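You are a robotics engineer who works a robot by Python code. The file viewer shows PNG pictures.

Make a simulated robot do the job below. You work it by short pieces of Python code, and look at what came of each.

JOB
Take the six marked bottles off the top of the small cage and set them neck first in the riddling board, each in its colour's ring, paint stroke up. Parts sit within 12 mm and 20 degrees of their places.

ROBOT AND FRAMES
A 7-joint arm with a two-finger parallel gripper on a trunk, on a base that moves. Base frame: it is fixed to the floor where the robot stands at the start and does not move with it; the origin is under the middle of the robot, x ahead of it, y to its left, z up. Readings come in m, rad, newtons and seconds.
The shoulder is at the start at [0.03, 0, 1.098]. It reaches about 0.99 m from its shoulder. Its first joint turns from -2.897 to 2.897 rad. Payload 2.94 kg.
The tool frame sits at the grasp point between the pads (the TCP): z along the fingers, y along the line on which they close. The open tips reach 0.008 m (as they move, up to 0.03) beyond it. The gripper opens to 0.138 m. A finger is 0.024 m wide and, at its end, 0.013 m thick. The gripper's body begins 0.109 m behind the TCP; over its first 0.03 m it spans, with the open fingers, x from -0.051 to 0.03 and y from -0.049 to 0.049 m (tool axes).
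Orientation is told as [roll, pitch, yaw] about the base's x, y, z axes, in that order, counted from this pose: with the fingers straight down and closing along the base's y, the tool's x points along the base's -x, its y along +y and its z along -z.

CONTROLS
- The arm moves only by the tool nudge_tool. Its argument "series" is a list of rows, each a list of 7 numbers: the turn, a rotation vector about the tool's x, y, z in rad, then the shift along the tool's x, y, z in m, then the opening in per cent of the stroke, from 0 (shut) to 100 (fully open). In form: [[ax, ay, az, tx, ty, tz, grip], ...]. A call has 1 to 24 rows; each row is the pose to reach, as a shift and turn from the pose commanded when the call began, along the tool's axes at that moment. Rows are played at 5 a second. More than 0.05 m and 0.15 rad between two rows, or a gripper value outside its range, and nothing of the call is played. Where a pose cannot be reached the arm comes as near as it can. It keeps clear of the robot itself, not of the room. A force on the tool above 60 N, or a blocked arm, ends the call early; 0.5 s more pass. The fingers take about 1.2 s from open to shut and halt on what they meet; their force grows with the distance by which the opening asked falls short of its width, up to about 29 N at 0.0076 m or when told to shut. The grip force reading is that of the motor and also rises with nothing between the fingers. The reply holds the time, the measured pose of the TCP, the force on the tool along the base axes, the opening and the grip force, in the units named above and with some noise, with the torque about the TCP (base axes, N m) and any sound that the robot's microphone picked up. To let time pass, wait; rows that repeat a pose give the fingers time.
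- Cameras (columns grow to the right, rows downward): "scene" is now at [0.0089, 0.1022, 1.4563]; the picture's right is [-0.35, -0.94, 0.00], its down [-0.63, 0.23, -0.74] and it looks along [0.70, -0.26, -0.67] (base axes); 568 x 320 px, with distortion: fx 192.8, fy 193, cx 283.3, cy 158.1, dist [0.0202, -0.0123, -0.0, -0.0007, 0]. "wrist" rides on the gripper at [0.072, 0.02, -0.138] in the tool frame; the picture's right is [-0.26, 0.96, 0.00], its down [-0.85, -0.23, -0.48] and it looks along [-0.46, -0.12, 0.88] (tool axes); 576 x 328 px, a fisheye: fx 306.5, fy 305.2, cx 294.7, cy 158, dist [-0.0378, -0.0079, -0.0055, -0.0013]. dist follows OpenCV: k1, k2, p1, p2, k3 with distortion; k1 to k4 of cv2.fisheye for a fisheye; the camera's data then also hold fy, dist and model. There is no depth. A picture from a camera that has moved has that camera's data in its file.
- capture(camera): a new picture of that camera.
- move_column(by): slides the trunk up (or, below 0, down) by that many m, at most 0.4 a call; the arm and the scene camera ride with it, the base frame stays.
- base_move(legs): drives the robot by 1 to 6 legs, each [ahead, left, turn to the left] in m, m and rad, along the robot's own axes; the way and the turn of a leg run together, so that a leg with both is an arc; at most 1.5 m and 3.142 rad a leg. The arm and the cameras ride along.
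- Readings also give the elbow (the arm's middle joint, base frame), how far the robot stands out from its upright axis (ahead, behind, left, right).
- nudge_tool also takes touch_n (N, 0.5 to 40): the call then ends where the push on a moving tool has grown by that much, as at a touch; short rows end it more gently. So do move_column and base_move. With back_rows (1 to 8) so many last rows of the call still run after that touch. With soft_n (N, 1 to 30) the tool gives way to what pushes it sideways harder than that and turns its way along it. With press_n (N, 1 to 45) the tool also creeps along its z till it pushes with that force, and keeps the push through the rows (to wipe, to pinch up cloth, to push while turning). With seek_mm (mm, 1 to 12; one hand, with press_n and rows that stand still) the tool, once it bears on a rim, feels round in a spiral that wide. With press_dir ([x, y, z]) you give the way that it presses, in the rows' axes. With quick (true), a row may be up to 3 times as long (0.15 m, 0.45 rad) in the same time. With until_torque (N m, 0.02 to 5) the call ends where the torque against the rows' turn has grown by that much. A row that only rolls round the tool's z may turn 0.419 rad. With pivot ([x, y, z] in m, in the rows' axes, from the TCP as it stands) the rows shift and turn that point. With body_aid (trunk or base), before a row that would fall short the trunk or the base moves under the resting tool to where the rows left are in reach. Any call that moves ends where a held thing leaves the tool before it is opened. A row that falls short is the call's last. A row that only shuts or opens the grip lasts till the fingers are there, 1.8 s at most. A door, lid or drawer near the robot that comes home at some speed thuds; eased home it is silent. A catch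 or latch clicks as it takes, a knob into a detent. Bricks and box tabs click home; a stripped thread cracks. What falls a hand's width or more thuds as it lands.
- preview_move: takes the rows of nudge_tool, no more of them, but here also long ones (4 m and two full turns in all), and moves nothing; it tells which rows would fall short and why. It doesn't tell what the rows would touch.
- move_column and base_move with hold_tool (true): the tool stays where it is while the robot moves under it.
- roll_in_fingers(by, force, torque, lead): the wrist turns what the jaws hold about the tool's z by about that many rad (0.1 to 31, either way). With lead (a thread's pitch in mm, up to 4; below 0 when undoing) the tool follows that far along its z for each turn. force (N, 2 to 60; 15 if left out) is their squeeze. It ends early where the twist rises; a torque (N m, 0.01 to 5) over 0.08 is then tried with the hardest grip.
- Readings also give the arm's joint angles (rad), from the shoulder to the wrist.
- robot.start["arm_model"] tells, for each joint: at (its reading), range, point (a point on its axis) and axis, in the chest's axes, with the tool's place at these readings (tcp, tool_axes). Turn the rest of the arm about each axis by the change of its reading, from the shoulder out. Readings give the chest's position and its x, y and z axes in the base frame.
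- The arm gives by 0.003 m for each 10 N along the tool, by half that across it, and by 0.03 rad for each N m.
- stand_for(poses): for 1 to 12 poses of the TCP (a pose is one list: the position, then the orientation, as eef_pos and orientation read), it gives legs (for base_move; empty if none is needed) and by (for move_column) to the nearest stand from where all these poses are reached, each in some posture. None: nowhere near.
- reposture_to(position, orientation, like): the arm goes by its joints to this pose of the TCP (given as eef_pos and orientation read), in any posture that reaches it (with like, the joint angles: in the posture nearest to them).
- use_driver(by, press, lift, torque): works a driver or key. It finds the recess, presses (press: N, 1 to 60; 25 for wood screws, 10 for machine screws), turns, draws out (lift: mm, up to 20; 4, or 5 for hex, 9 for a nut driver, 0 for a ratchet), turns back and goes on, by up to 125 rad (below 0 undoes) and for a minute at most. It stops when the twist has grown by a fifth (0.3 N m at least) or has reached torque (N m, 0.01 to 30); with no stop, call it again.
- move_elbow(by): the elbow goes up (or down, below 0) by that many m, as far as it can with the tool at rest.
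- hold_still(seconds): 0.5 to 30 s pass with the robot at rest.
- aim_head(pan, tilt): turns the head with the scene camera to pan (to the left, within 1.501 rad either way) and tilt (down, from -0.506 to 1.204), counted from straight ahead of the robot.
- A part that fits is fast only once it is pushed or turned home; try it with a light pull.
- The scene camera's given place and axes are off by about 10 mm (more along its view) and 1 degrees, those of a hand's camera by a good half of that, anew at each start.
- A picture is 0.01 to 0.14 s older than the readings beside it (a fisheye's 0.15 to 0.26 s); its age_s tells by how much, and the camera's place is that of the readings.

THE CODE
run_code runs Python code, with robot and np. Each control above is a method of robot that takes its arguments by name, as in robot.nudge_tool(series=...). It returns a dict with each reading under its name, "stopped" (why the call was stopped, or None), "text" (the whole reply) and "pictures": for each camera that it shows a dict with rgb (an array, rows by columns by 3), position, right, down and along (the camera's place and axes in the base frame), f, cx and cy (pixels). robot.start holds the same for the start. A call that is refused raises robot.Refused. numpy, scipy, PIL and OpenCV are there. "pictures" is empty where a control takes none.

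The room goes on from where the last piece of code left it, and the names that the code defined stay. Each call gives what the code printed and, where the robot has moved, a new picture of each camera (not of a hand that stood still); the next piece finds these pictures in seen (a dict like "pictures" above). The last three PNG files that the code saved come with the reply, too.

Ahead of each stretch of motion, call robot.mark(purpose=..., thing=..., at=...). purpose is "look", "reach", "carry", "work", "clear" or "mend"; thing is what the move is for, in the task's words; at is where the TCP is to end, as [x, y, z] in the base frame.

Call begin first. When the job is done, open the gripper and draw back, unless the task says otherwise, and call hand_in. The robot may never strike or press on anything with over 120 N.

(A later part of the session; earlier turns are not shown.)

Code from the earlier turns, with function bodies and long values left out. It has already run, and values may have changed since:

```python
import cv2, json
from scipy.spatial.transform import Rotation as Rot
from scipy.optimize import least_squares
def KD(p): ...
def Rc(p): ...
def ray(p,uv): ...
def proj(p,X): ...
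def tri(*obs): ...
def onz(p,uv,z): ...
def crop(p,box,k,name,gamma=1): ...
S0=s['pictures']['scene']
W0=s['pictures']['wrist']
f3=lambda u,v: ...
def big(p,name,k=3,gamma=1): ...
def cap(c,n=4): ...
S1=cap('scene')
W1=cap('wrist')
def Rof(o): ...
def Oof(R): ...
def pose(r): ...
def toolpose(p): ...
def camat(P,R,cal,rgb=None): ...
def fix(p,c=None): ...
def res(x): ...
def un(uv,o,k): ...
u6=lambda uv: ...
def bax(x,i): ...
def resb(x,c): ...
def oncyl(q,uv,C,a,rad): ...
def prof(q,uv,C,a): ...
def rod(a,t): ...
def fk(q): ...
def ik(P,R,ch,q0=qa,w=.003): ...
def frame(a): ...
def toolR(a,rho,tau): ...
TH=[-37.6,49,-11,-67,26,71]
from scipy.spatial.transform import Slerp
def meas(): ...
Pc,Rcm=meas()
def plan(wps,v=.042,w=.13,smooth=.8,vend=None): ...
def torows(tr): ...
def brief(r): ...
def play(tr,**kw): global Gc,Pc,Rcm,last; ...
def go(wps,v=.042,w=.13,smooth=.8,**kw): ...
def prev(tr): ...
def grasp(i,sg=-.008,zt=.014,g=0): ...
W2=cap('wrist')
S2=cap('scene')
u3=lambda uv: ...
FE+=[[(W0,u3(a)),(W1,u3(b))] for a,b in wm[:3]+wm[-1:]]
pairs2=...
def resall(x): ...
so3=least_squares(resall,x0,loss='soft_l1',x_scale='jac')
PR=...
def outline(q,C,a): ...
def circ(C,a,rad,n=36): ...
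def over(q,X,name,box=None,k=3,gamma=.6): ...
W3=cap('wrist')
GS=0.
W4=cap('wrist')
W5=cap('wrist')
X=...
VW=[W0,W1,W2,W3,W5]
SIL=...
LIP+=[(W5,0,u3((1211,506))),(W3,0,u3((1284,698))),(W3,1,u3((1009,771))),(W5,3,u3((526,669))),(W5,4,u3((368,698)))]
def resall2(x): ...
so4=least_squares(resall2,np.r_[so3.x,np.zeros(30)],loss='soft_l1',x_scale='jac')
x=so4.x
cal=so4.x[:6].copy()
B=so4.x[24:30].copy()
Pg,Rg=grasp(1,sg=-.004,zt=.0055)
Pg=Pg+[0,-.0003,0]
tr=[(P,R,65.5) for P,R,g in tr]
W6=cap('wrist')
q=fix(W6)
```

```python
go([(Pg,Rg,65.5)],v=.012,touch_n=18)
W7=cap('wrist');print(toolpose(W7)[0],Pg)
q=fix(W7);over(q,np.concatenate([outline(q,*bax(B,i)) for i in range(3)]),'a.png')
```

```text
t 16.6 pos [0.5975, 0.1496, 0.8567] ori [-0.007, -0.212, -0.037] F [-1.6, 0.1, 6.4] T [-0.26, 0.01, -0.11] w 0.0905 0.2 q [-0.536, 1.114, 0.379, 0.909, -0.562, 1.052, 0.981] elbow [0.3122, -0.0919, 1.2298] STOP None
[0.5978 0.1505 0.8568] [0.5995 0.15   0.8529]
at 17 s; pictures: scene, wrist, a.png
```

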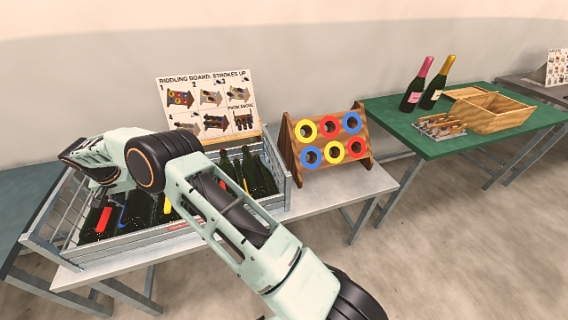

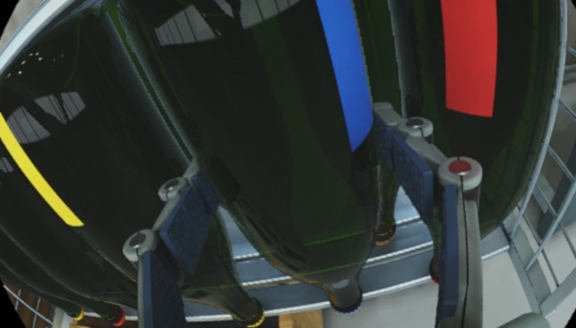

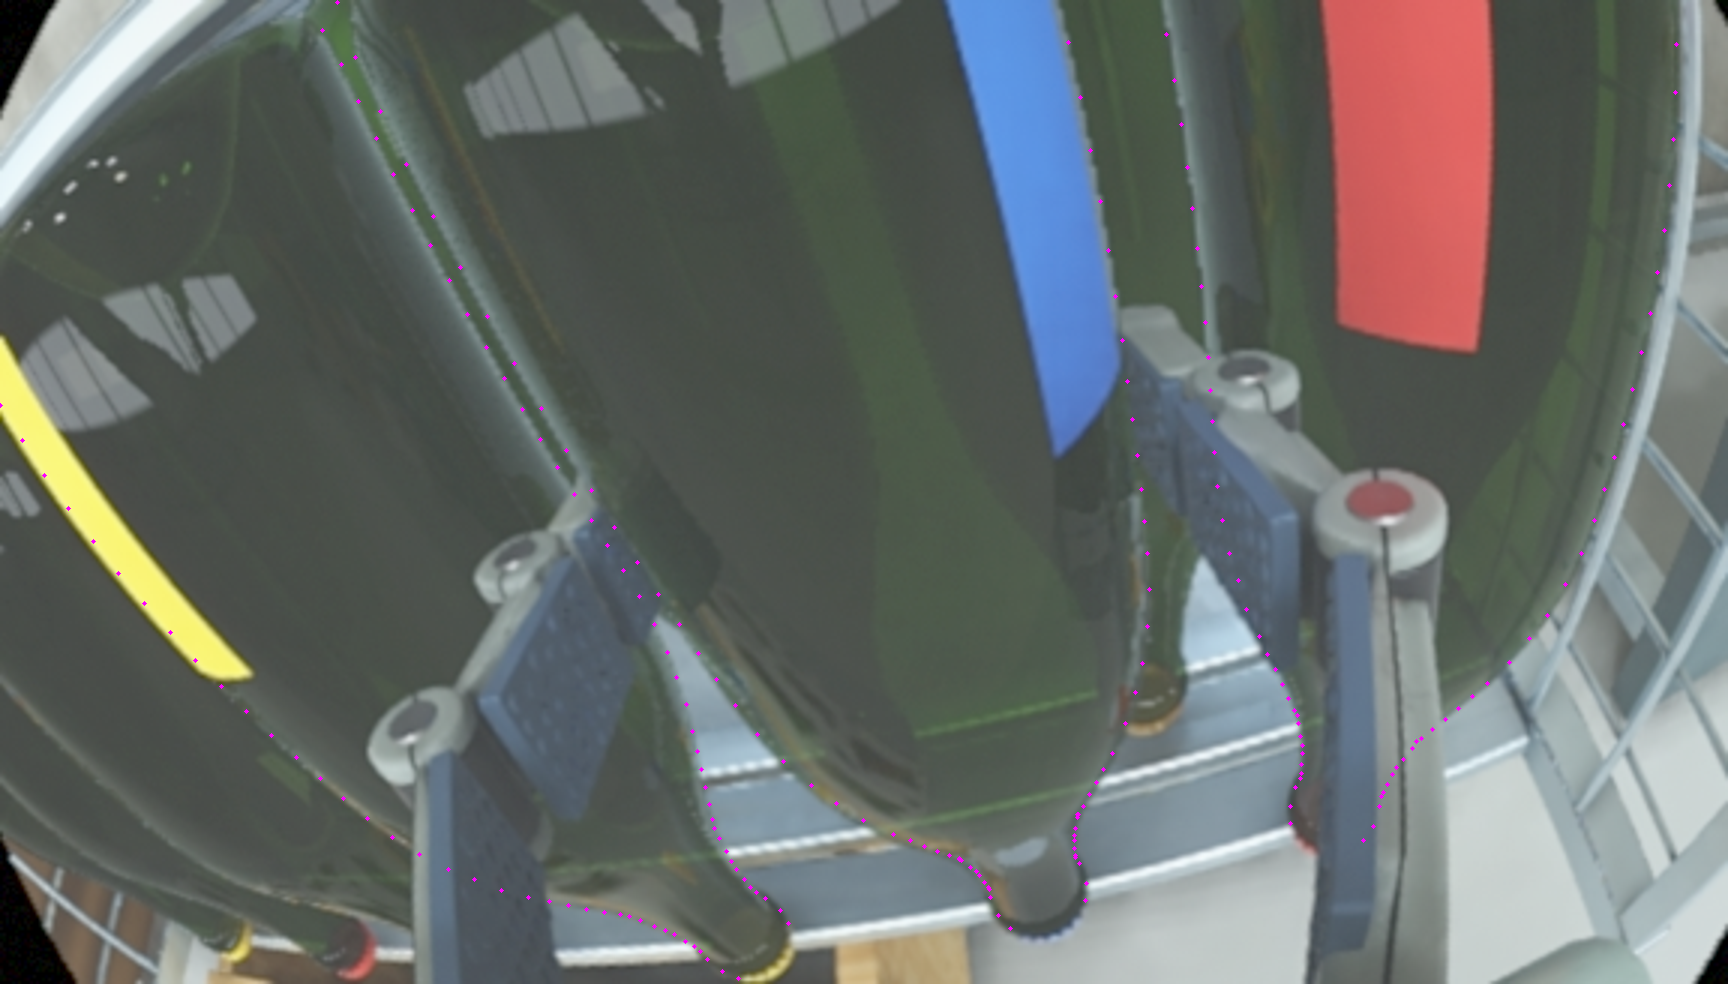

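```python
play([(Pg+Rg[:,2]*.0015,Rg,65.5),(Pg+Rg[:,2]*.003,Rg,65.5),(Pg+Rg[:,2]*.0035,Rg,65.5),(Pg+Rg[:,2]*.0035,Rg,GS)])
W8=cap('wrist');print(toolpose(W8)[0])
robot.mark(purpose="carry",thing="blue marked bottle",at=list(map(float,Pg+[0,0,.02])))
go([(Pg+[0,0,.02],Rg,GS)],v=.005)
W9=cap('wrist');print(toolpose(W9)[0])
P3,R3=toolpose(W7);C,a=bax(B,1);Ct=(C-P3)@R3;at=R3.T@a;print(Ct,at)
P5,R5=toolpose(W9);q=fix(W9);over(q,outline(q,P5+R5@Ct,R5@at),'a.png');big(W8,'b.png',3,.6)
```

```text
t 18.1 pos [0.5984, 0.1489, 0.8539] ori [-0.006, -0.213, -0.03] F [-1.0, 2.1, 8.8] T [-0.06, 0.06, -0.01] w 0.0863 29.0 q [-0.536, 1.114, 0.377, 0.916, -0.564, 1.044, 0.979] elbow [0.3122, -0.0919, 1.2298] STOP None
[0.599  0.1505 0.8548]
t 19.9 pos [0.599, 0.1485, 0.8648] ori [-0.004, -0.208, -0.031] F [0.1, -1.6, -15.9] T [0.02, -0.07, 0.01] w 0.0863 28.3 q [-0.529, 1.093, 0.38, 0.916, -0.552, 1.061, 0.967] elbow [0.3142, -0.0981, 1.2374] STOP None
[0.6001 0.1481 0.8665]
[-0.0047 -0.      0.0104] [-0.9773  0.0075  0.2116]
at 20 s; pictures: scene, wrist, a.png, b.png
```

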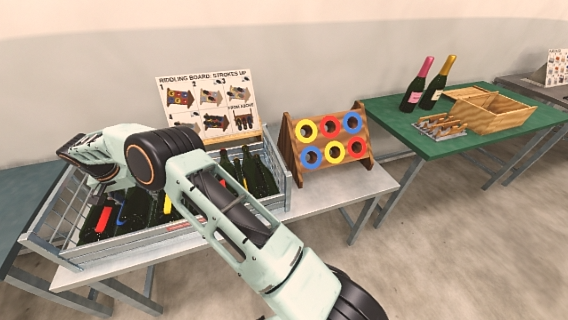

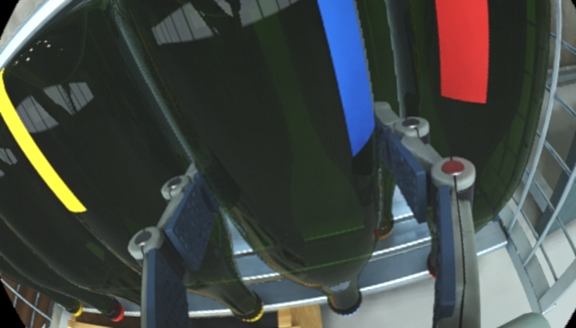

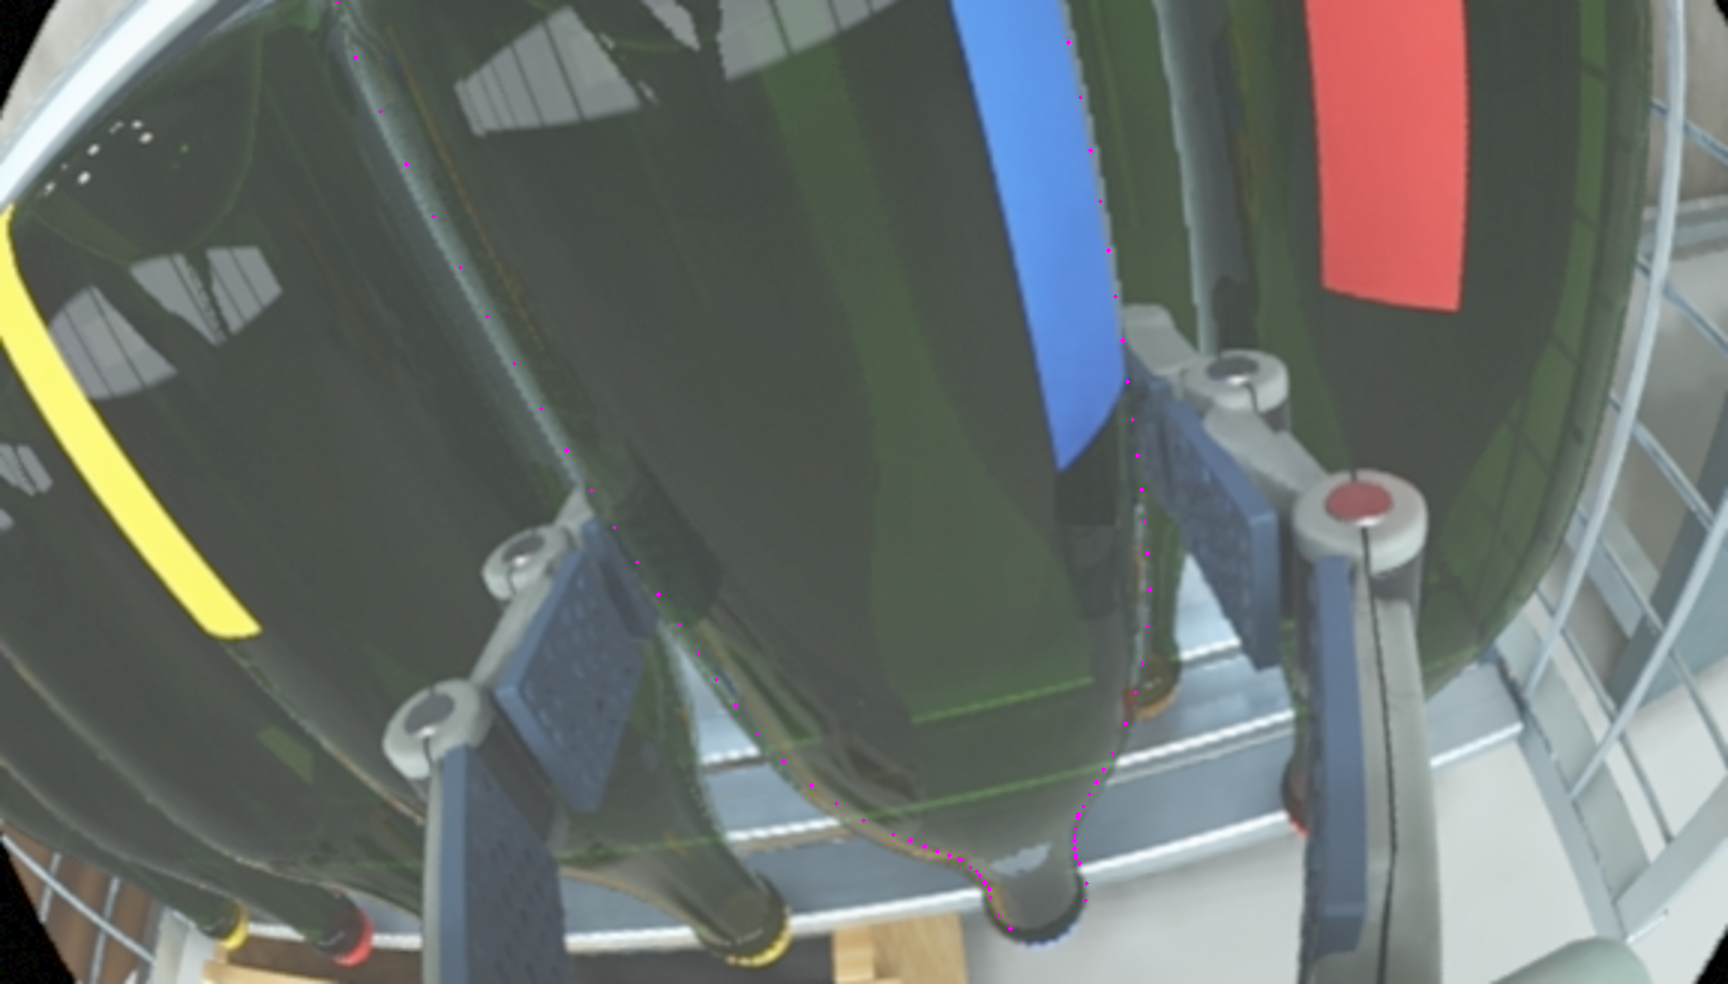

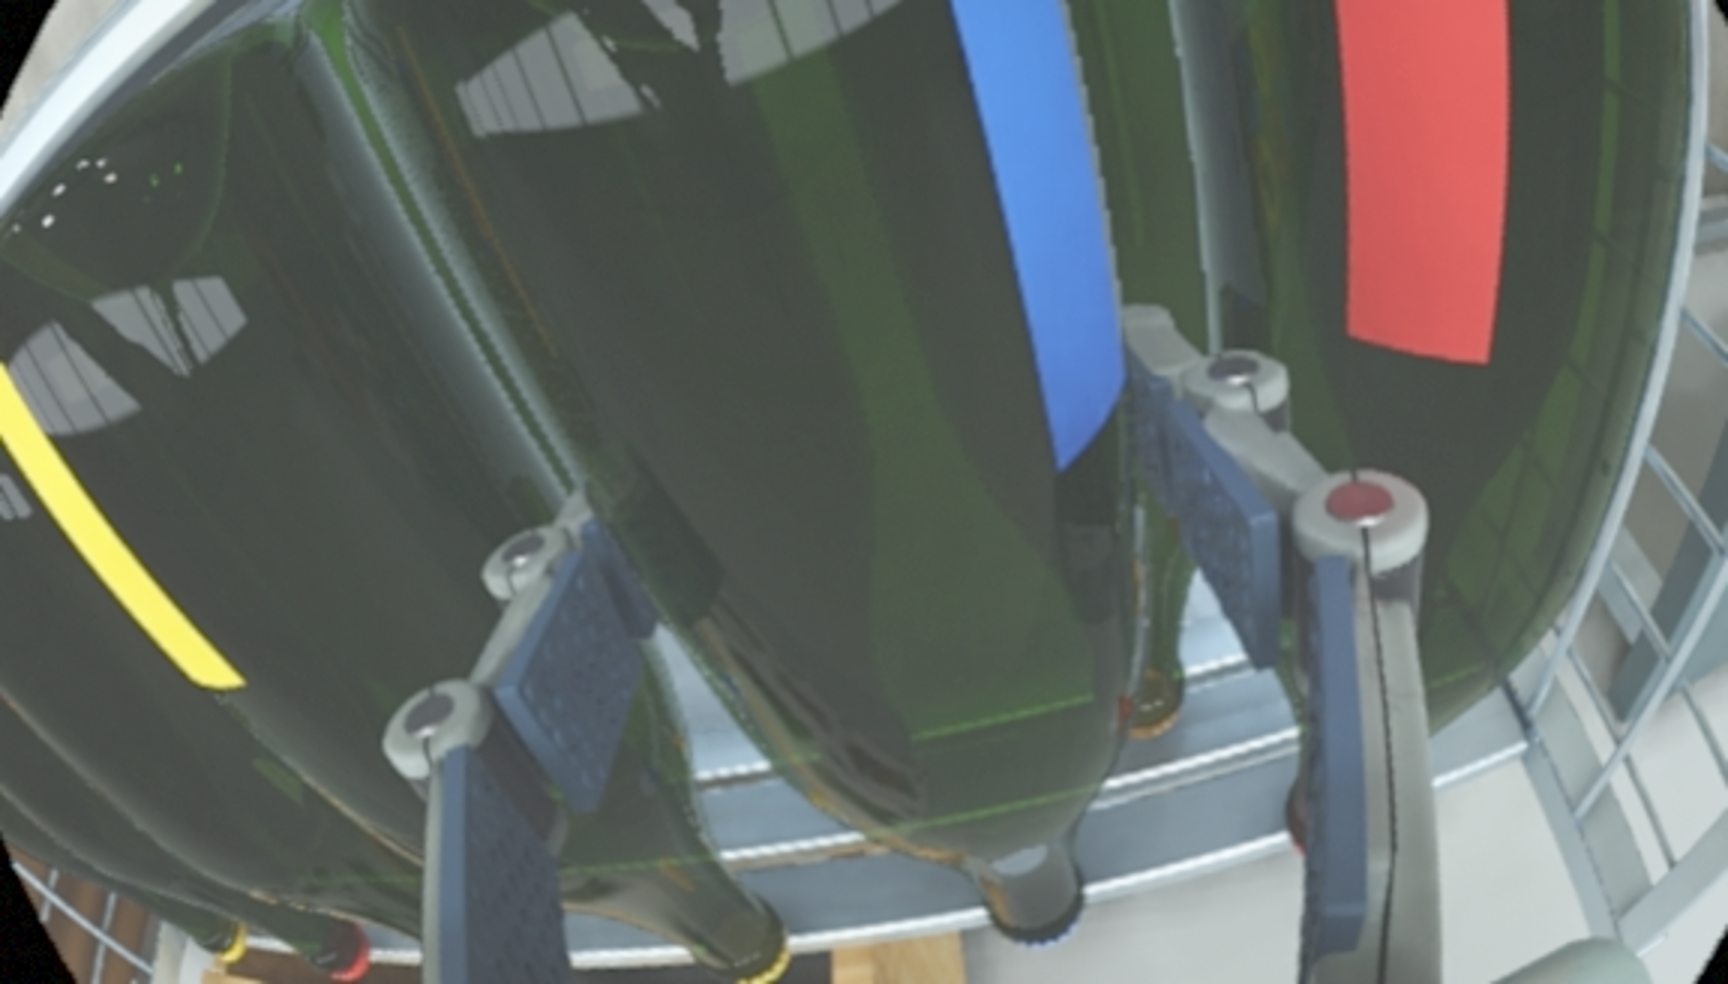

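```python
from scipy import ndimage as ndi
def ringmask(im):
    im=im.astype(float);R_,G_,B_=im[...,0],im[...,1],im[...,2]
    return {'r':(R_>170)&(G_<95)&(R_-G_>105),'y':(R_>170)&(G_>165)&(G_-B_>85),'b':(B_>140)&(B_-R_>55)}
def rings(p,amin=120):
    out=[]
    for c,m in ringmask(p['rgb']).items():
        lab,n=ndi.label(m)
        for i in range(1,n+1):
            k=lab==i;f=ndi.binary_fill_holes(k)
            if k.sum()>amin and (f&~k).sum()>.15*k.sum():
                out.append((c,np.array(ndi.center_of_mass(f))[::-1].round(2),int(f.sum()),int((f&~k).sum())))
    return out
for p in(S2,W0,W1):print(rings(p))
HN={'LL':(1,0,'b'),'LM':(0,0,'y'),'LR':(-1,0,'r'),'UL':(1,1,'y'),'UM':(0,1,'r'),'UR':(-1,1,'b')}
def hole(b,n):
    a=np.array([np.cos(b[3])*np.cos(b[4]),np.sin(b[3])*np.cos(b[4]),-np.sin(b[4])]);a,l,u=frame(a)
    return b[:3]+l*b[5]*HN[n][0]+u*b[6]*HN[n][1],a
def sfix(p,c=None):
    c=scal if c is None else c;q=dict(p);M=Rot.from_matrix(Rc(p)).as_matrix();q['position']=p['position']+M@c[:3];q['right'],q['down'],q['along']=(M@Rot.from_rotvec(c[3:]).as_matrix()).T;return q
u12=lambda uv:un(uv,(270,95),12)
SR={'UL':(434,436),'UM':(719,383),'UR':(988,333),'LL':(493,751),'LM':(774,688),'LR':(1038,628)}
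WR=[(W0,'LR',(63,737)),(W0,'LM',(107,735)),(W0,'UR',(70,845)),(W0,'UM',(115,853)),(W0,'UL',(171,860)),(W0,'LL',(164,731)),(W1,'LR',(170,723)),(W1,'LM',(245,715)),(W1,'UR',(177,857))]
FX=so4.x[42:-30].reshape(-1,3)
SP=[(S0,(FX[3]+FX[4])/2,(585,557)),(S1,(FX[3]+FX[4])/2,(326,621)),(S0,(FX[1]+FX[2])/2,(737,518)),(S1,(FX[1]+FX[2])/2,(508,574)),(S1,(FX[5]+FX[6])/2,(666,541)),(S0,FX[7],(698,402)),(S1,FX[8],(781,389)),(S0,FX[-1],(432,782)),(S1,FX[-1],(150,866))]
for i,uv in[(1,(449,492)),(2,(527,480)),(3,(600,465)),(4,(669,451)),(5,(734,439))]:
    C,a=bax(B,i);SP.append((S1,C+a*.196+[0,0,.005],uv))
def resh(x):
    b=x[:7];c=x[7:];o=[c[:3]/.012,c[3:]/.018,[(b[3]+.029)/.02]]
    for n,uv in SR.items():o.append((proj(sfix(S2,c),hole(b,n)[0])[0]-u12(uv))/.25)
    for p,n,uv in WR:o.append((proj(fix(p),hole(b,n)[0])[0]-u3(uv))/.7)
    for p,X,uv in SP:o.append((proj(sfix(p,c),X)[0]-u3(uv))/.7)
    return np.concatenate(o)
sh=least_squares(resh,np.r_[.6,-.67,.84,-.03,.7,.12,.12,np.zeros(6)],loss='soft_l1');BD=sh.x[:7].copy();scal=sh.x[7:].copy();print(BD,np.degrees(BD[4]),scal,sh.cost);print(np.sqrt(np.diag(np.linalg.inv(sh.jac.T@sh.jac))))
TH[1]=52
for tau in(12,):
  for ch in([.06,-.33,1.1],[.06,-.4,1.1],[.06,-.47,1.1],[.06,-.54,1.1],[.06,-.6,1.1],[.0,-.55,1.1]):
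    ch=np.array(ch);out=[]
    for i in(0,2,3,5):
        q,e=ik(*grasp(i),ch);out.append(f"b{i}:{e:.3f}")
    for h,i in[('LL',1),('LM',5),('LR',4),('UR',3),('UM',0),('UL',2)]:
        Hh,ah=hole(BD,h);q,e=ik(Hh-ah*.09,toolR(ah,-TH[i],tau),ch);q2,e2=ik(Hh-ah*.24,toolR(ah,-TH[i],tau),ch);out.append(f"{h}{i}:{e:.3f},{e2:.3f}/{q[5]:.1f}")
    print(tau,ch,*out)
```

```text
[('r', array([329.44, 126.55]), 362, 116), ('r', array([356.18, 147.  ]), 319, 96), ('y', array([305.57, 130.77]), 427, 130), ('y', array([334.05, 151.96]), 377, 115), ('b', array([351.81, 122.22]), 311, 108), ('b', array([310.55, 157.19]), 365, 126)]
[('r', array([ 20.94, 245.15]), 239, 78), ('r', array([ 37.71, 283.88]), 349, 114), ('y', array([ 35.34, 244.46]), 433, 111), ('y', array([ 56.53, 286.92]), 615, 169), ('b', array([ 23.06, 281.2 ]), 269, 62)]
[('r', array([ 56.34, 240.63]), 571, 187), ('y', array([ 81.39, 238.07]), 876, 264), ('b', array([ 58.74, 285.16]), 598, 169)]
[ 0.6055 -0.6758  0.844  -0.0298  0.6915  0.1248  0.1248] 39.62081228387386 [ 0.0139 -0.0036  0.0149  0.0013  0.0048 -0.0051] 6.98387527647332
[0.0021 0.0043 0.0029 0.0061 0.0132 0.0014 0.0013 0.0047 0.0049 0.003  0.0055 0.0052 0.0024]
12 [ 0.06 -0.33  1.1 ] b0:0.020 b2:0.000 b3:0.000 b5:0.000 LL1:0.000,0.000/1.8 LM5:0.045,0.025/2.0 LR4:0.073,0.036/2.0 UR3:0.000,0.000/1.0 UM0:0.000,0.000/1.5 UL2:0.000,0.000/1.8
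12 [ 0.06 -0.4   1.1 ] b0:0.062 b2:0.000 b3:0.000 b5:0.000 LL1:0.000,0.000/1.6 LM5:0.003,0.000/2.0 LR4:0.036,0.002/2.0 UR3:0.000,0.000/1.1 UM0:0.000,0.000/1.5 UL2:0.000,0.000/1.8
12 [ 0.06 -0.47  1.1 ] b0:0.106 b2:0.000 b3:0.000 b5:0.000 LL1:0.000,0.000/1.4 LM5:0.000,0.000/1.7 LR4:0.003,0.000/2.0 UR3:0.000,0.000/1.2 UM0:0.000,0.000/1.6 UL2:0.000,0.000/1.8
12 [ 0.06 -0.54  1.1 ] b0:0.152 b2:0.018 b3:0.000 b5:0.000 LL1:0.000,0.000/1.3 LM5:0.000,0.000/1.6 LR4:0.000,0.000/1.7 UR3:0.000,0.000/1.3 UM0:0.000,0.000/1.6 UL2:0.000,0.000/1.8
12 [ 0.06 -0.6   1.1 ] b0:0.193 b2:0.054 b3:0.000 b5:0.000 LL1:0.000,0.000/1.2 LM5:0.000,0.000/1.4 LR4:0.000,0.000/1.6 UR3:0.000,0.000/1.4 UM0:0.000,0.000/1.7 UL2:0.000,0.000/1.9
12 [ 0.   -0.55  1.1 ] b0:0.183 b2:0.052 b3:0.000 b5:0.000 LL1:0.000,0.000/1.4 LM5:0.000,0.000/1.6 LR4:0.003,0.000/2.0 UR3:0.000,0.000/1.4 UM0:0.000,0.000/1.8 UL2:0.019,0.000/2.0
at 20 s; pictures: none, as the robot has not moved
```

```python
def strokeinfo(p,c):
    im=p['rgb'].astype(float);R_,G_,B_=im[...,0],im[...,1],im[...,2]
    m={'r':(R_>100)&(R_-G_>60),'y':(R_>110)&(G_-B_>50),'b':(B_>80)&(B_-R_>50)}[c]
    lab,n=ndi.label(m);out=[]
    for i in range(1,n+1):
        k=np.argwhere(lab==i)
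        if len(k)>300 and k[:,0].min()<30: out.append((len(k),k.mean(0)[::-1].round(1).tolist(),k[k[:,0].argmax()][::-1].tolist()))
    return out
def drive(leg):
    global Pc,Rcm,last
    Pa,Ra=meas();last=robot.base_move(legs=[leg]);Pb,Rb=meas();D=Rb@Ra.T
    Pc=Pb+D@(Pc-Pa);Rcm=D@Rcm;brief(last);print(last['robot x, y, heading'])
Hh,ah=hole(BD,'LL')
robot.mark(purpose="carry",thing="blue marked bottle",at=list(map(float,Hh-ah*.09)))
go([(np.array([.588,.148,.95]),Rg,GS),(np.array([.56,.13,1.01]),Rg,GS),(np.array([.49,.07,1.05]),Rg,GS)],v=.026)
Wt=cap('wrist');print(strokeinfo(W9,'b'),strokeinfo(Wt,'b'))
if not last['stopped'] and abs(strokeinfo(W9,'b')[0][2][1]-strokeinfo(Wt,'b')[0][2][1])<3:
    drive([.06,-.245,0])
W10=cap('wrist');S10=cap('scene');print(strokeinfo(W10,'b'),Pc)
```

```text
t 22.7 pos [0.4878, 0.0687, 1.0491] ori [-0.002, -0.21, -0.031] F [0.6, -0.5, -15.0] T [0.0, -0.02, 0.02] w 0.0863 28.1 q [-0.367, 0.496, 0.49, 1.468, -0.426, 1.117, 0.99] elbow [0.2088, -0.1876, 1.4016] STOP None
[(4816, [349.0, 68.6], [352, 155])] [(4763, [348.9, 68.5], [353, 155])]
t 25.6 pos [0.5499, -0.1709, 1.0508] ori [-0.004, -0.21, -0.031] F [0.2, -0.5, -16.5] T [0.05, -0.06, -0.01] w 0.0863 27.9 q [-0.367, 0.496, 0.49, 1.47, -0.428, 1.115, 0.991] elbow [0.2722, -0.4256, 1.3987] STOP None
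[0.0601, -0.5149, -0.004]
[(4820, [349.0, 68.7], [352, 155])] [ 0.5485 -0.1679  1.05  ]
at 26 s; pictures: scene, wrist
```

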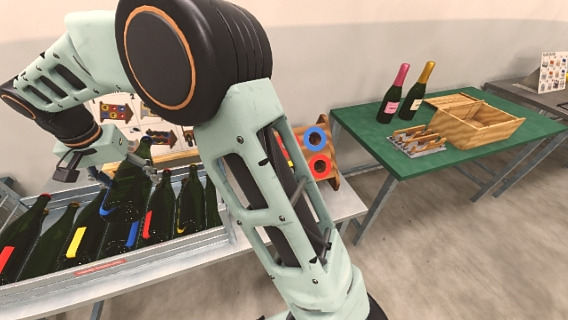

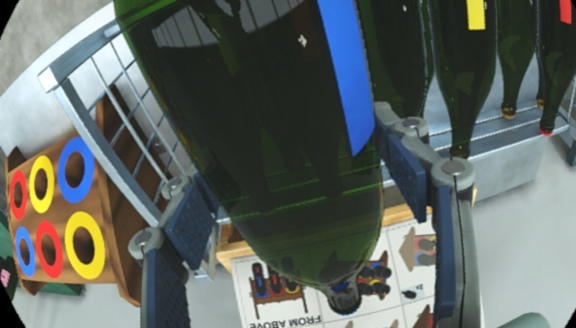

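```python
print(rings(W10))
WRo=[(p,n,u3(uv)) for p,n,uv in WR]
def addrings(p):
    for c,uv,A_,A2 in rings(p):
        for n in HN:
            Hh,ah=hole(BD,n);q=fix(p);cc=proj(q,Hh)[0];M=cv2.moments(proj(q,circ(Hh,ah,.055,90)).astype(np.float32));ce=np.array([M['m10'],M['m01']])/M['m00']
            if HN[n][2]==c and np.linalg.norm(ce-uv)<15 and abs(A_/M['m00']-1)<.2:
                print(n,(uv-ce).round(1),round(A_/M['m00'],2),round(A2/A_,2));WRo.append((p,n,uv-ce+cc))
def resh(x):
    b=x[:7];c=x[7:];o=[c[:3]/.012,c[3:]/.018,[(b[3]+.029)/.02,(b[5]-.125)/.001,(b[6]-.125)/.001]]
    for n,uv in SR.items():o.append((proj(sfix(S2,c),hole(b,n)[0])[0]-u12(uv))/.25)
    for p,n,uv in WRo:o.append((proj(fix(p),hole(b,n)[0])[0]-uv)/.7)
    for p,X,uv in SP:o.append((proj(sfix(p,c),X)[0]-u3(uv))/.7)
    return np.concatenate(o)
def refit():
    global BD,scal
    sh=least_squares(resh,np.r_[BD,scal],loss='soft_l1');BD=sh.x[:7].copy();scal=sh.x[7:].copy();print(BD,np.degrees(BD[4]),scal,sh.cost)
addrings(W10);refit()
QT=camat(np.zeros(3),np.eye(3),cal)
def stroke_t(uv,Ct,at,rad=.0443):
    d=ray(QT,uv);o=QT['position']-Ct;dp=d-at*(d@at);op=o-at*(o@at);A_=dp@dp;b=op@dp
    X=o+d*(-b-np.sqrt(max(0,b*b-A_*(op@op-rad**2))))/A_
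    l=np.array([0,1.,0])-at*at[1];l/=np.linalg.norm(l);u=np.cross(at,l);return float(X@at),float(np.degrees(np.arctan2(X@l,X@u)))
def aim_lip(Ct,uv):
    d=ray(QT,uv);o=QT['position']-Ct;b=o@d;t=-b+np.sqrt(b*b-(o@o-B[5]**2));return (o+t*d)/B[5]
Ct=np.array([-.0045,0,.0088]);at=aim_lip(Ct,u3((1033,895)));print(at);st=stroke_t(u3((1059,471)),Ct,at);print(st);th=st[1]+15.2
def place(n,depth,dth=0):
    # depth: how far the bottle's tip is past the board's face
    Hh,ah=hole(BD,n);a,l,u=frame(ah)
    lt=np.array([0,1.,0])-at*at[1];lt/=np.linalg.norm(lt);ut=np.cross(at,lt);t=np.radians(th+dth);us=np.cos(t)*ut+np.sin(t)*lt
    R=np.c_[a,l,u]@np.c_[at,np.cross(us,at),us].T
    return Hh+a*(depth-.198)-R@Ct,R
def sdbox(X,lo,hi):
    lo=np.array(lo);hi=np.array(hi);d=np.maximum(lo-X,X-hi);return np.linalg.norm(np.maximum(d,0),axis=1)+np.minimum(d.max(1),0)
placed=[];incage=[0,2,3,4,5];SEAT=.11
ssb=np.linspace(-.11,.19,21);rrb=np.interp(ssb,*PR.T)
def handsph(w):
    o=[]
    for sg in(1,-1):
        for x in(-.008,.008):
            o+=[(x,sg*(w/2+.0065),.016,.0068),(x,sg*(w/2+.0065),0,.0068),(x,sg*(w/2+.013),-.0147,.0085),(x,sg*(w/2+.011),-.034,.009),(x,sg*(w/2+.014),-.053,.009),(x,sg*(w/4+.024),-.085,.012)]
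    o+=[(x,y,z,.02) for x in(-.035,.015) for y in(-.033,0,.033) for z in(-.125,-.16)]+[(0,0,-.2,.045),(0,0,-.27,.06),(.075,.02,-.145,.028)]
    return np.array(o)
def clear(P,R,hold=True,w=.088):
    hs=handsph(w);out={}
    sets=[('h',P+hs[:,:3]@R.T,hs[:,3])]
    if hold:sets.append(('b',P+(Ct+np.outer(ssb,at))@R.T,rrb))
    Hm,ah=hole(BD,'LM');F=np.array(frame(ah)).T
    for k,X,rad in sets:
        out[k+'cageR']=(sdbox(X,[.445,-.395,.7],[.83,-.36,.955])-rad).min();out[k+'cageL']=(sdbox(X,[.46,.345,.7],[.85,.38,.955])-rad).min()
        Y=(X-Hm)@F
        out[k+'board']=(sdbox(Y,[0,-.2,-.08],[.1,.2,.2])-rad).min()
        out[k+'cheek']=min((sdbox(Y,[-.022,.19,-.17],[.2,.215,.26])-rad).min(),(sdbox(Y,[-.022,-.215,-.17],[.2,-.19,.26])-rad).min())
        out[k+'sheet']=(sdbox(X,[.85,-.4,.7],[1.1,.07,1.15])-rad).min()
        for nm,(C,a) in [(n,(hole(BD,n)[0]+ah*(SEAT-.198),ah)) for n in placed]+[('c',bax(B,i)) for i in incage]:
            Z=C+np.outer(ssb,a);out[k+nm]=min(out.get(k+nm,9),(np.linalg.norm(X[:,None]-Z,axis=2)-rad[:,None]-rrb).min())
    return out
def check(tr,hold=True,w=.088):
    cs=[clear(P,R,hold,w) for P,R,g in tr];print(len(tr),'rows',{k:(round(float(min(c[k] for c in cs)),3),int(np.argmin([c[k] for c in cs]))) for k in cs[0] if min(c[k] for c in cs)<.07})
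SAG=np.array([0,0,.003])
Pi,Ri=place('LL',-.03);Pi2,_=place('LL',-.07);print(Pi,Oof(Ri))
def mid(Ra,Rb,t):return Slerp([0,1],Rot.from_matrix([Ra,Rb]))(t).as_matrix()
tr=plan([(np.array([.44,-.41,1.06]),mid(Rcm,Ri,.4),GS),(Pi2+SAG,Ri,GS),(Pi+SAG,Ri,GS)],v=.032,w=.09);check(tr);prev(tr)
```

```text
[('r', array([ 18.04, 194.46]), 643, 206), ('r', array([ 48.83, 248.88]), 1143, 368), ('y', array([ 41.14, 184.01]), 1125, 351), ('y', array([ 84.48, 245.16]), 2074, 665), ('b', array([ 75.49, 169.59]), 1873, 572), ('b', array([ 24.83, 251.27]), 688, 192)]
LR [-0.4 -0.2] 0.96 0.32
UM [-0.3 -0.1] 0.98 0.32
LM [-0.6  0.1] 1.02 0.31
UL [-0.4  0.5] 1.01 0.32
LL [-0.6  0.1] 1.0 0.31
UR [-0.1 -0. ] 0.99 0.28
[ 0.6049 -0.6759  0.8445 -0.0306  0.6944  0.1247  0.1249] 39.78618062708011 [ 0.0137 -0.0038  0.0144  0.0012  0.0053 -0.0053] 7.727723024842371
[-0.9775 -0.0033  0.211 ]
(-0.026629780352791146, 36.53021059261083)
[ 0.4316 -0.5519  0.9981] [ 0.79    0.5505 -0.2238]
19 rows {'hcageR': (0.068, 6), 'bcageR': (0.034, 8), 'bboard': (0.024, 18), 'bcheek': (0.043, 12)}
every row is in reach
at 26 s; pictures: scene, wrist
```

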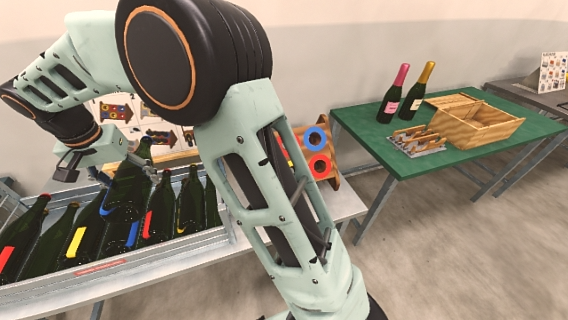

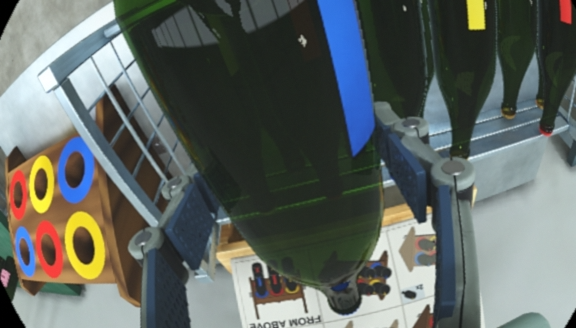

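```python
tr=plan([(np.array([.435,-.415,1.07]),mid(Rcm,Ri,.4),GS),(Pi2+SAG,Ri,GS),(Pi+SAG,Ri,GS)],v=.032,w=.09);check(tr)
robot.mark(purpose="carry",thing="blue marked bottle",at=list(map(float,place('LL',.115)[0])))
play(tr)
W11=cap('wrist');S11=cap('scene');print(strokeinfo(W11,'b'))
def boardpts(): return np.concatenate([circ(*hole(BD,n),r_) for n in HN for r_ in(.031,.055)])
def show(W,S,hold=True):
    P,R=toolpose(W);print('meas-cmd',P-Pc,Rot.from_matrix(R@Rcm.T).as_rotvec())
    for q,nm in((fix(W),'a.png'),(sfix(S),'b.png')):
        over(q,np.r_[boardpts(),outline(q,P+R@Ct,R@at)] if hold else boardpts(),nm,gamma=.7)
show(W11,S11)
```

```text
20 rows {'bcageR': (0.043, 8), 'bboard': (0.024, 19), 'bcheek': (0.049, 13)}
t 30.6 pos [0.4303, -0.5545, 1.0023] ori [0.785, 0.553, -0.229] F [-0.2, -0.1, -15.3] T [-0.08, -0.07, 0.0] w 0.0863 28.3 q [0.644, 0.501, 0.094, 1.887, 0.548, 1.517, -0.335] elbow [0.2546, -0.6352, 1.3969] STOP None
[(4815, [349.0, 68.9], [352, 155])]
meas-cmd [-0.0009 -0.0026  0.0013] [-0.0016  0.0036 -0.0039]
at 31 s; pictures: scene, wrist, a.png, b.png
```

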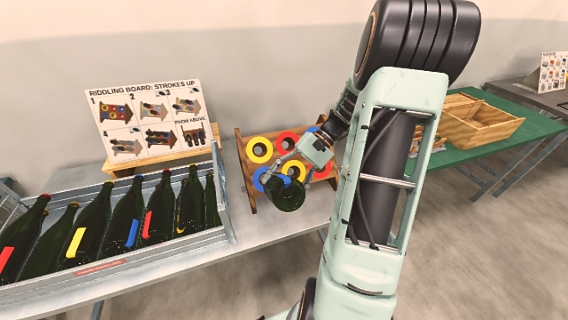

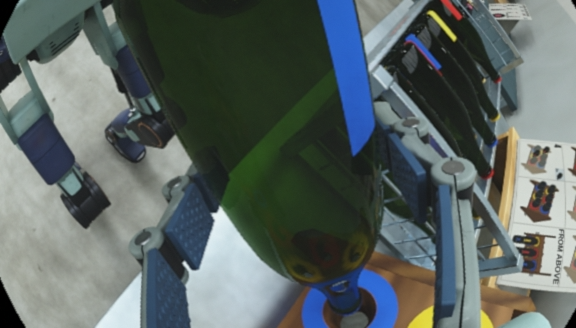

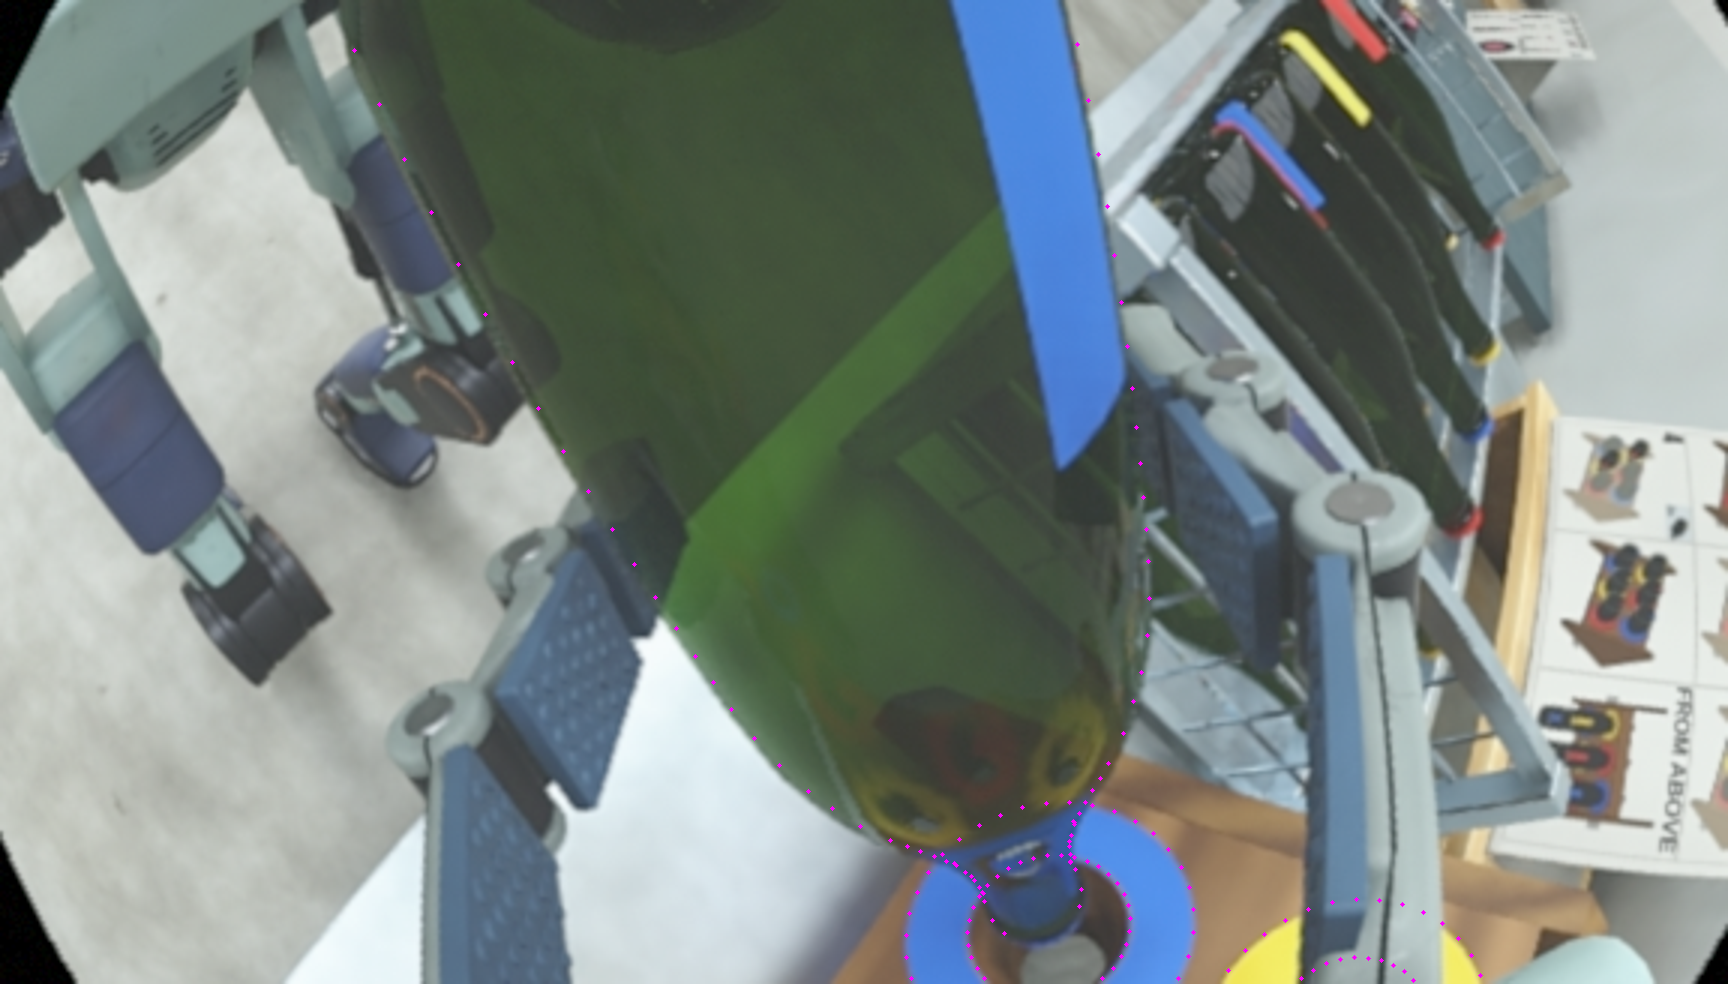

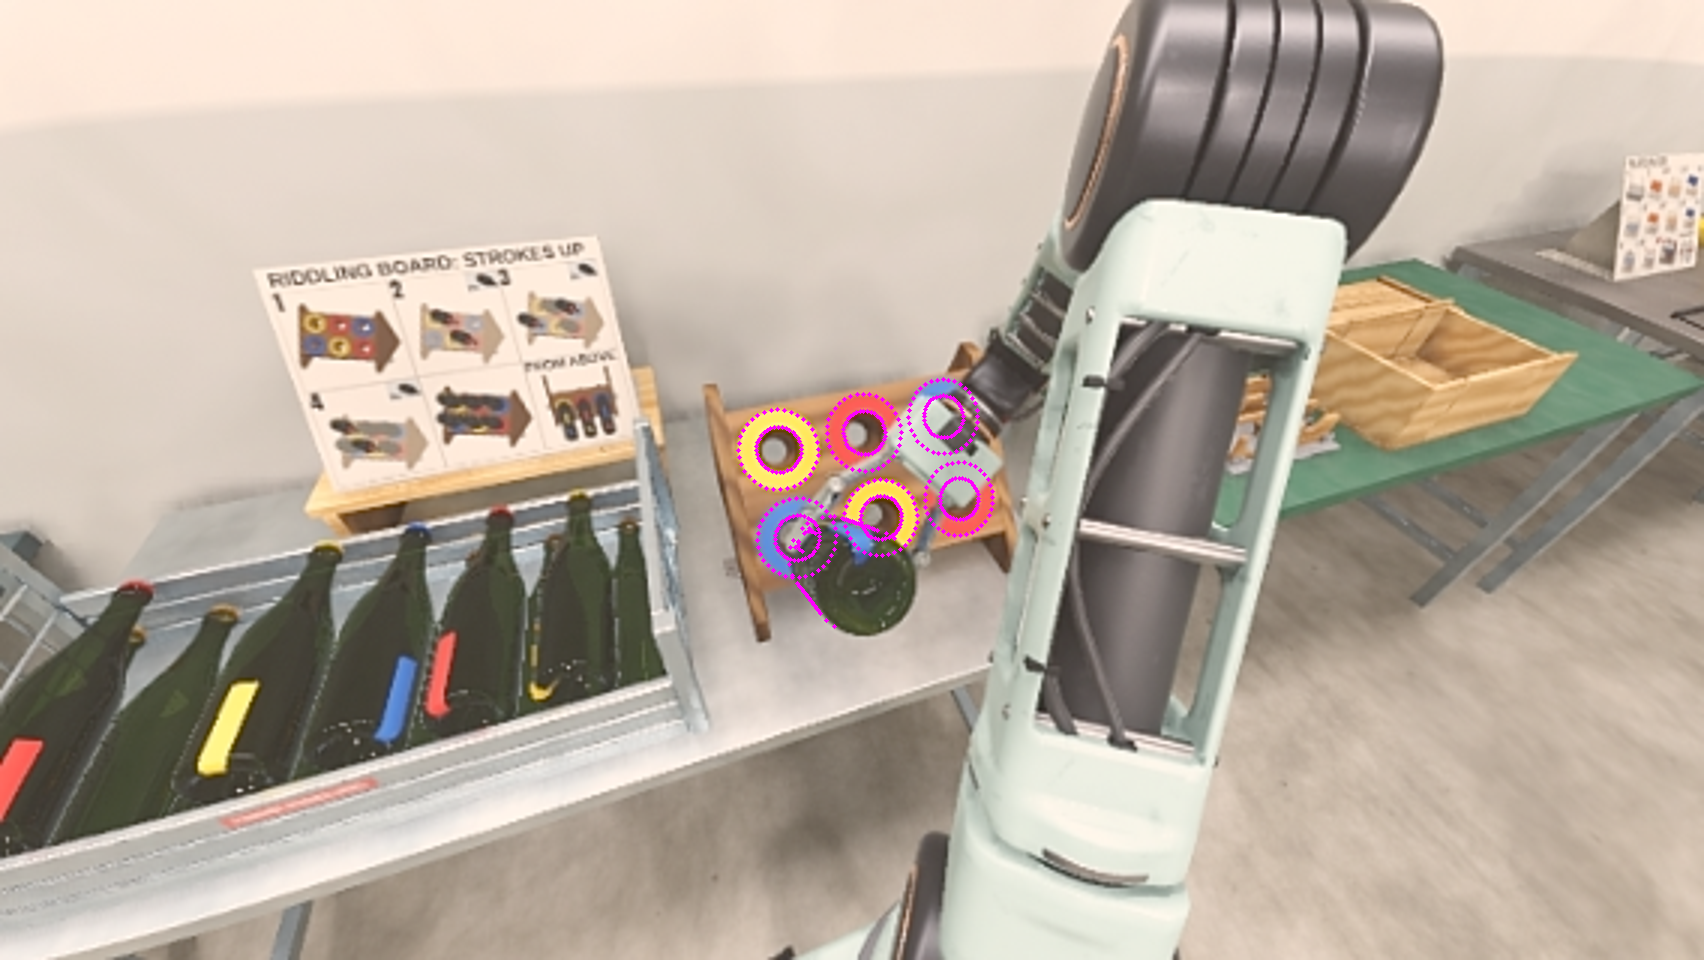

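```python
Hh,ah=hole(BD,'UL');F=np.array(frame(ah)).T
X,e=tri((sfix(S2),u12((388,450))),(sfix(S11),u3((775,449))));Xf,e2=tri((sfix(S2),u12((434,436))),(sfix(S11),u3((779,449))));print((X-Xf)@F,e,(Xf-Hh)@F,e2)
Hh,ah=hole(BD,'LL');X,e=tri((sfix(S2),u12((445,748))),(fix(W11),u3((1063,971))));print((X-Hh)@F,e,42/3/306*np.linalg.norm(X-W11['position']))
crop(W11,(290,255,410,328),10,'a.png',.7);crop(S11,(230,115,340,220),10,'b.png',.7)
```

```text
[ 0.0571 -0.0018  0.0012] [0.1, 0.1] [ 0.0004 -0.0005  0.0005] [0.0, 0.0]
[ 0.057  -0.0018  0.0007] [0.1, 0.3] 0.01900087444659871
at 31 s; pictures: a.png, b.png
```

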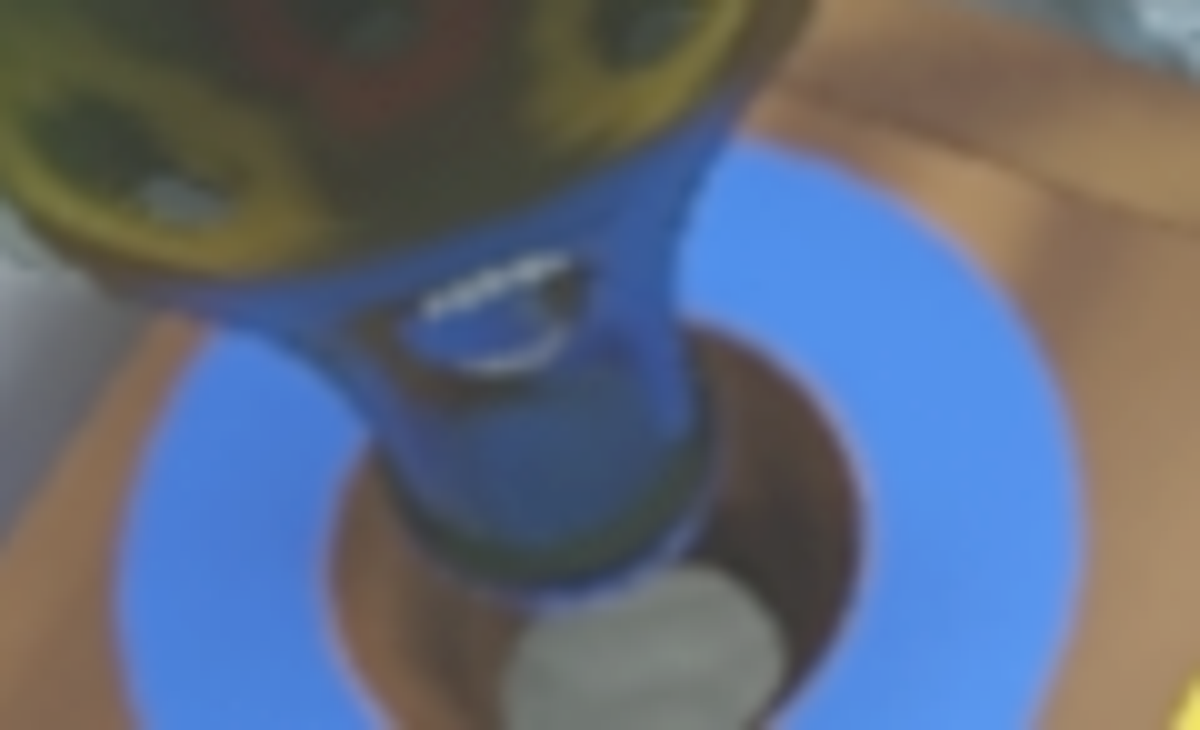

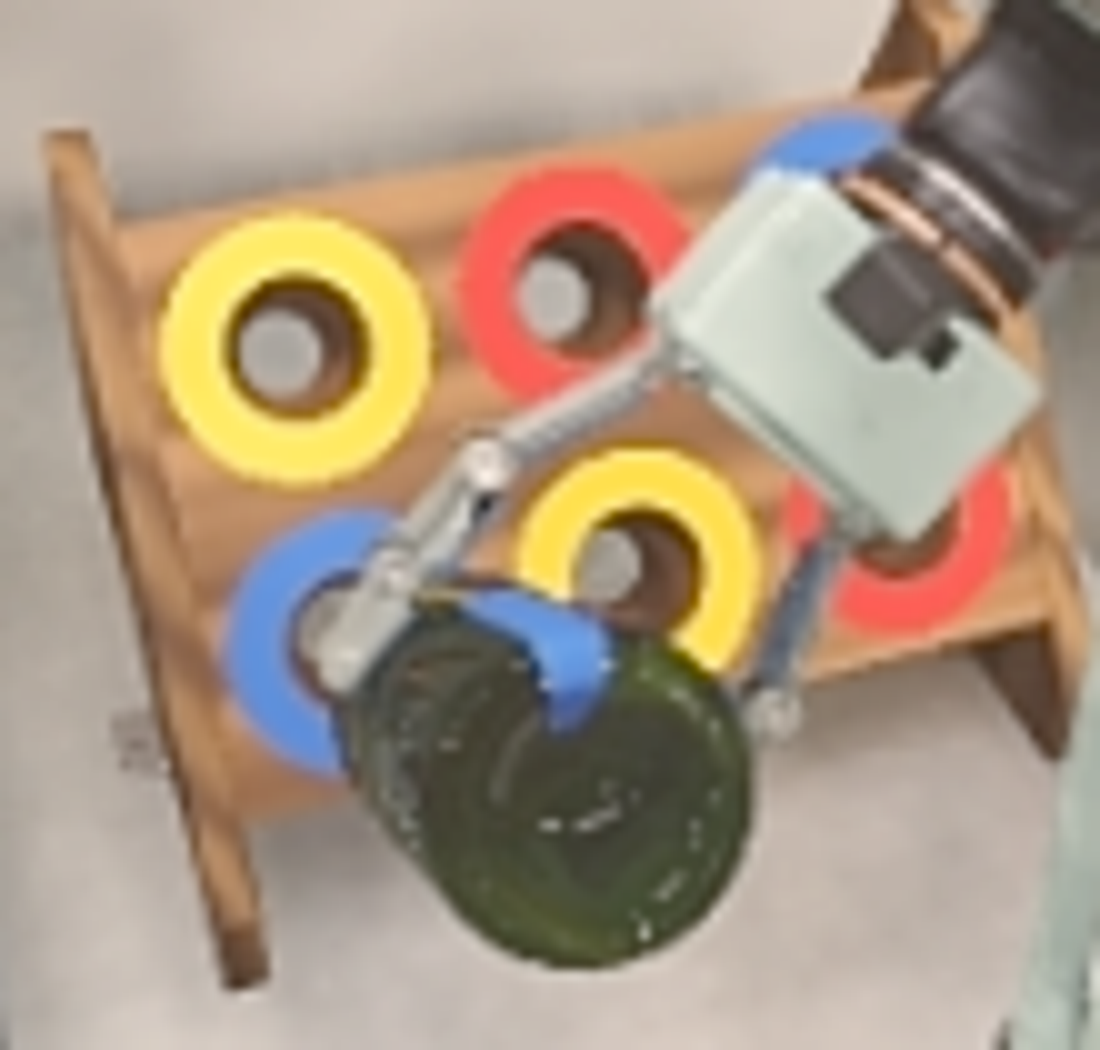

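```python
def insert(n,d1=.035,d2=.125,tn=10):
    global off
    Pm,Rm=meas();off=Pc-Pm;P1_,R1_=place(n,d1);P2_,_=place(n,d2)
    r=go([(P1_+off,R1_,GS)],v=.02)
    if r['stopped']:return
    N=int(np.ceil((d2-d1)/.005));play([(P1_+off+(P2_-P1_)*(i+1)/N,R1_,GS) for i in range(N)],touch_n=tn)
    state(n)
def state(n):
    Pm,Rm=meas();Hh,ah=hole(BD,n);F=np.array(frame(ah)).T
    print('tip',(Pm+Rm@(Ct+.198*at)-Hh)@F,'grip',(Pm+Rm@Ct-Hh)@F,'contact F',(np.array(last['ft_force'])+[0,0,15.7])@F,'T',np.array(last['torque'])@F)
insert('LL')
W12=cap('wrist');S12=cap('scene');print(strokeinfo(W12,'b'));show(W12,S12)
```

```text
t 32.1 pos [0.4808, -0.552, 0.958] ori [0.785, 0.555, -0.229] F [0.6, 0.6, -16.9] T [-0.05, -0.07, 0.04] w 0.0863 28.5 q [0.593, 0.674, 0.11, 1.737, 0.567, 1.464, -0.305] elbow [0.2998, -0.6545, 1.3583] STOP None
time_s: 36.0
eef_pos: [0.5389, -0.5549, 0.9083]
orientation: [0.787, 0.555, -0.226]
ft_force: [-0.1, 0.5, -12.0]
torque: [-0.01, -0.06, 0.0]
grip_width: 0.0863
grip_force: 28.2
joint angles: [0.545, 0.874, 0.119, 1.511, 0.576, 1.463, -0.257]
elbow: [0.3468, -0.6675, 1.3032]
joints allow a turn about the tool's z of: [3.491, -4.014]
trunk travel left (down, up): [-0.318, 0.136]
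robot x, y, heading: [0.0602, -0.5151, -0.004]
stands out: [0.59, 0.283, 0.283, 0.31]
chest position: [0.0618, -0.5142, 1.0969]
chest axes: [[1.0, 0.0001, -0.0009], [-0.0001, 1.0, 0.0], [0.0009, 0.0, 1.0]]
head pan, tilt: [-0.354, 0.735]
stopped in row 17: the force on the tool changed by as much as was asked; the commanded pose now lies on the row's line, as far along as the tool got
tip [ 0.1085 -0.0003  0.0006] grip [-0.0894  0.0001  0.0017] contact F [-2.4563  0.4967  2.7695] T [-0.0063 -0.0603 -0.0052]
[(4797, [349.0, 68.6], [353, 155])]
meas-cmd [0. 0. 0.] [0. 0. 0.]
at 36 s; pictures: scene, wrist, a.png, b.png
```

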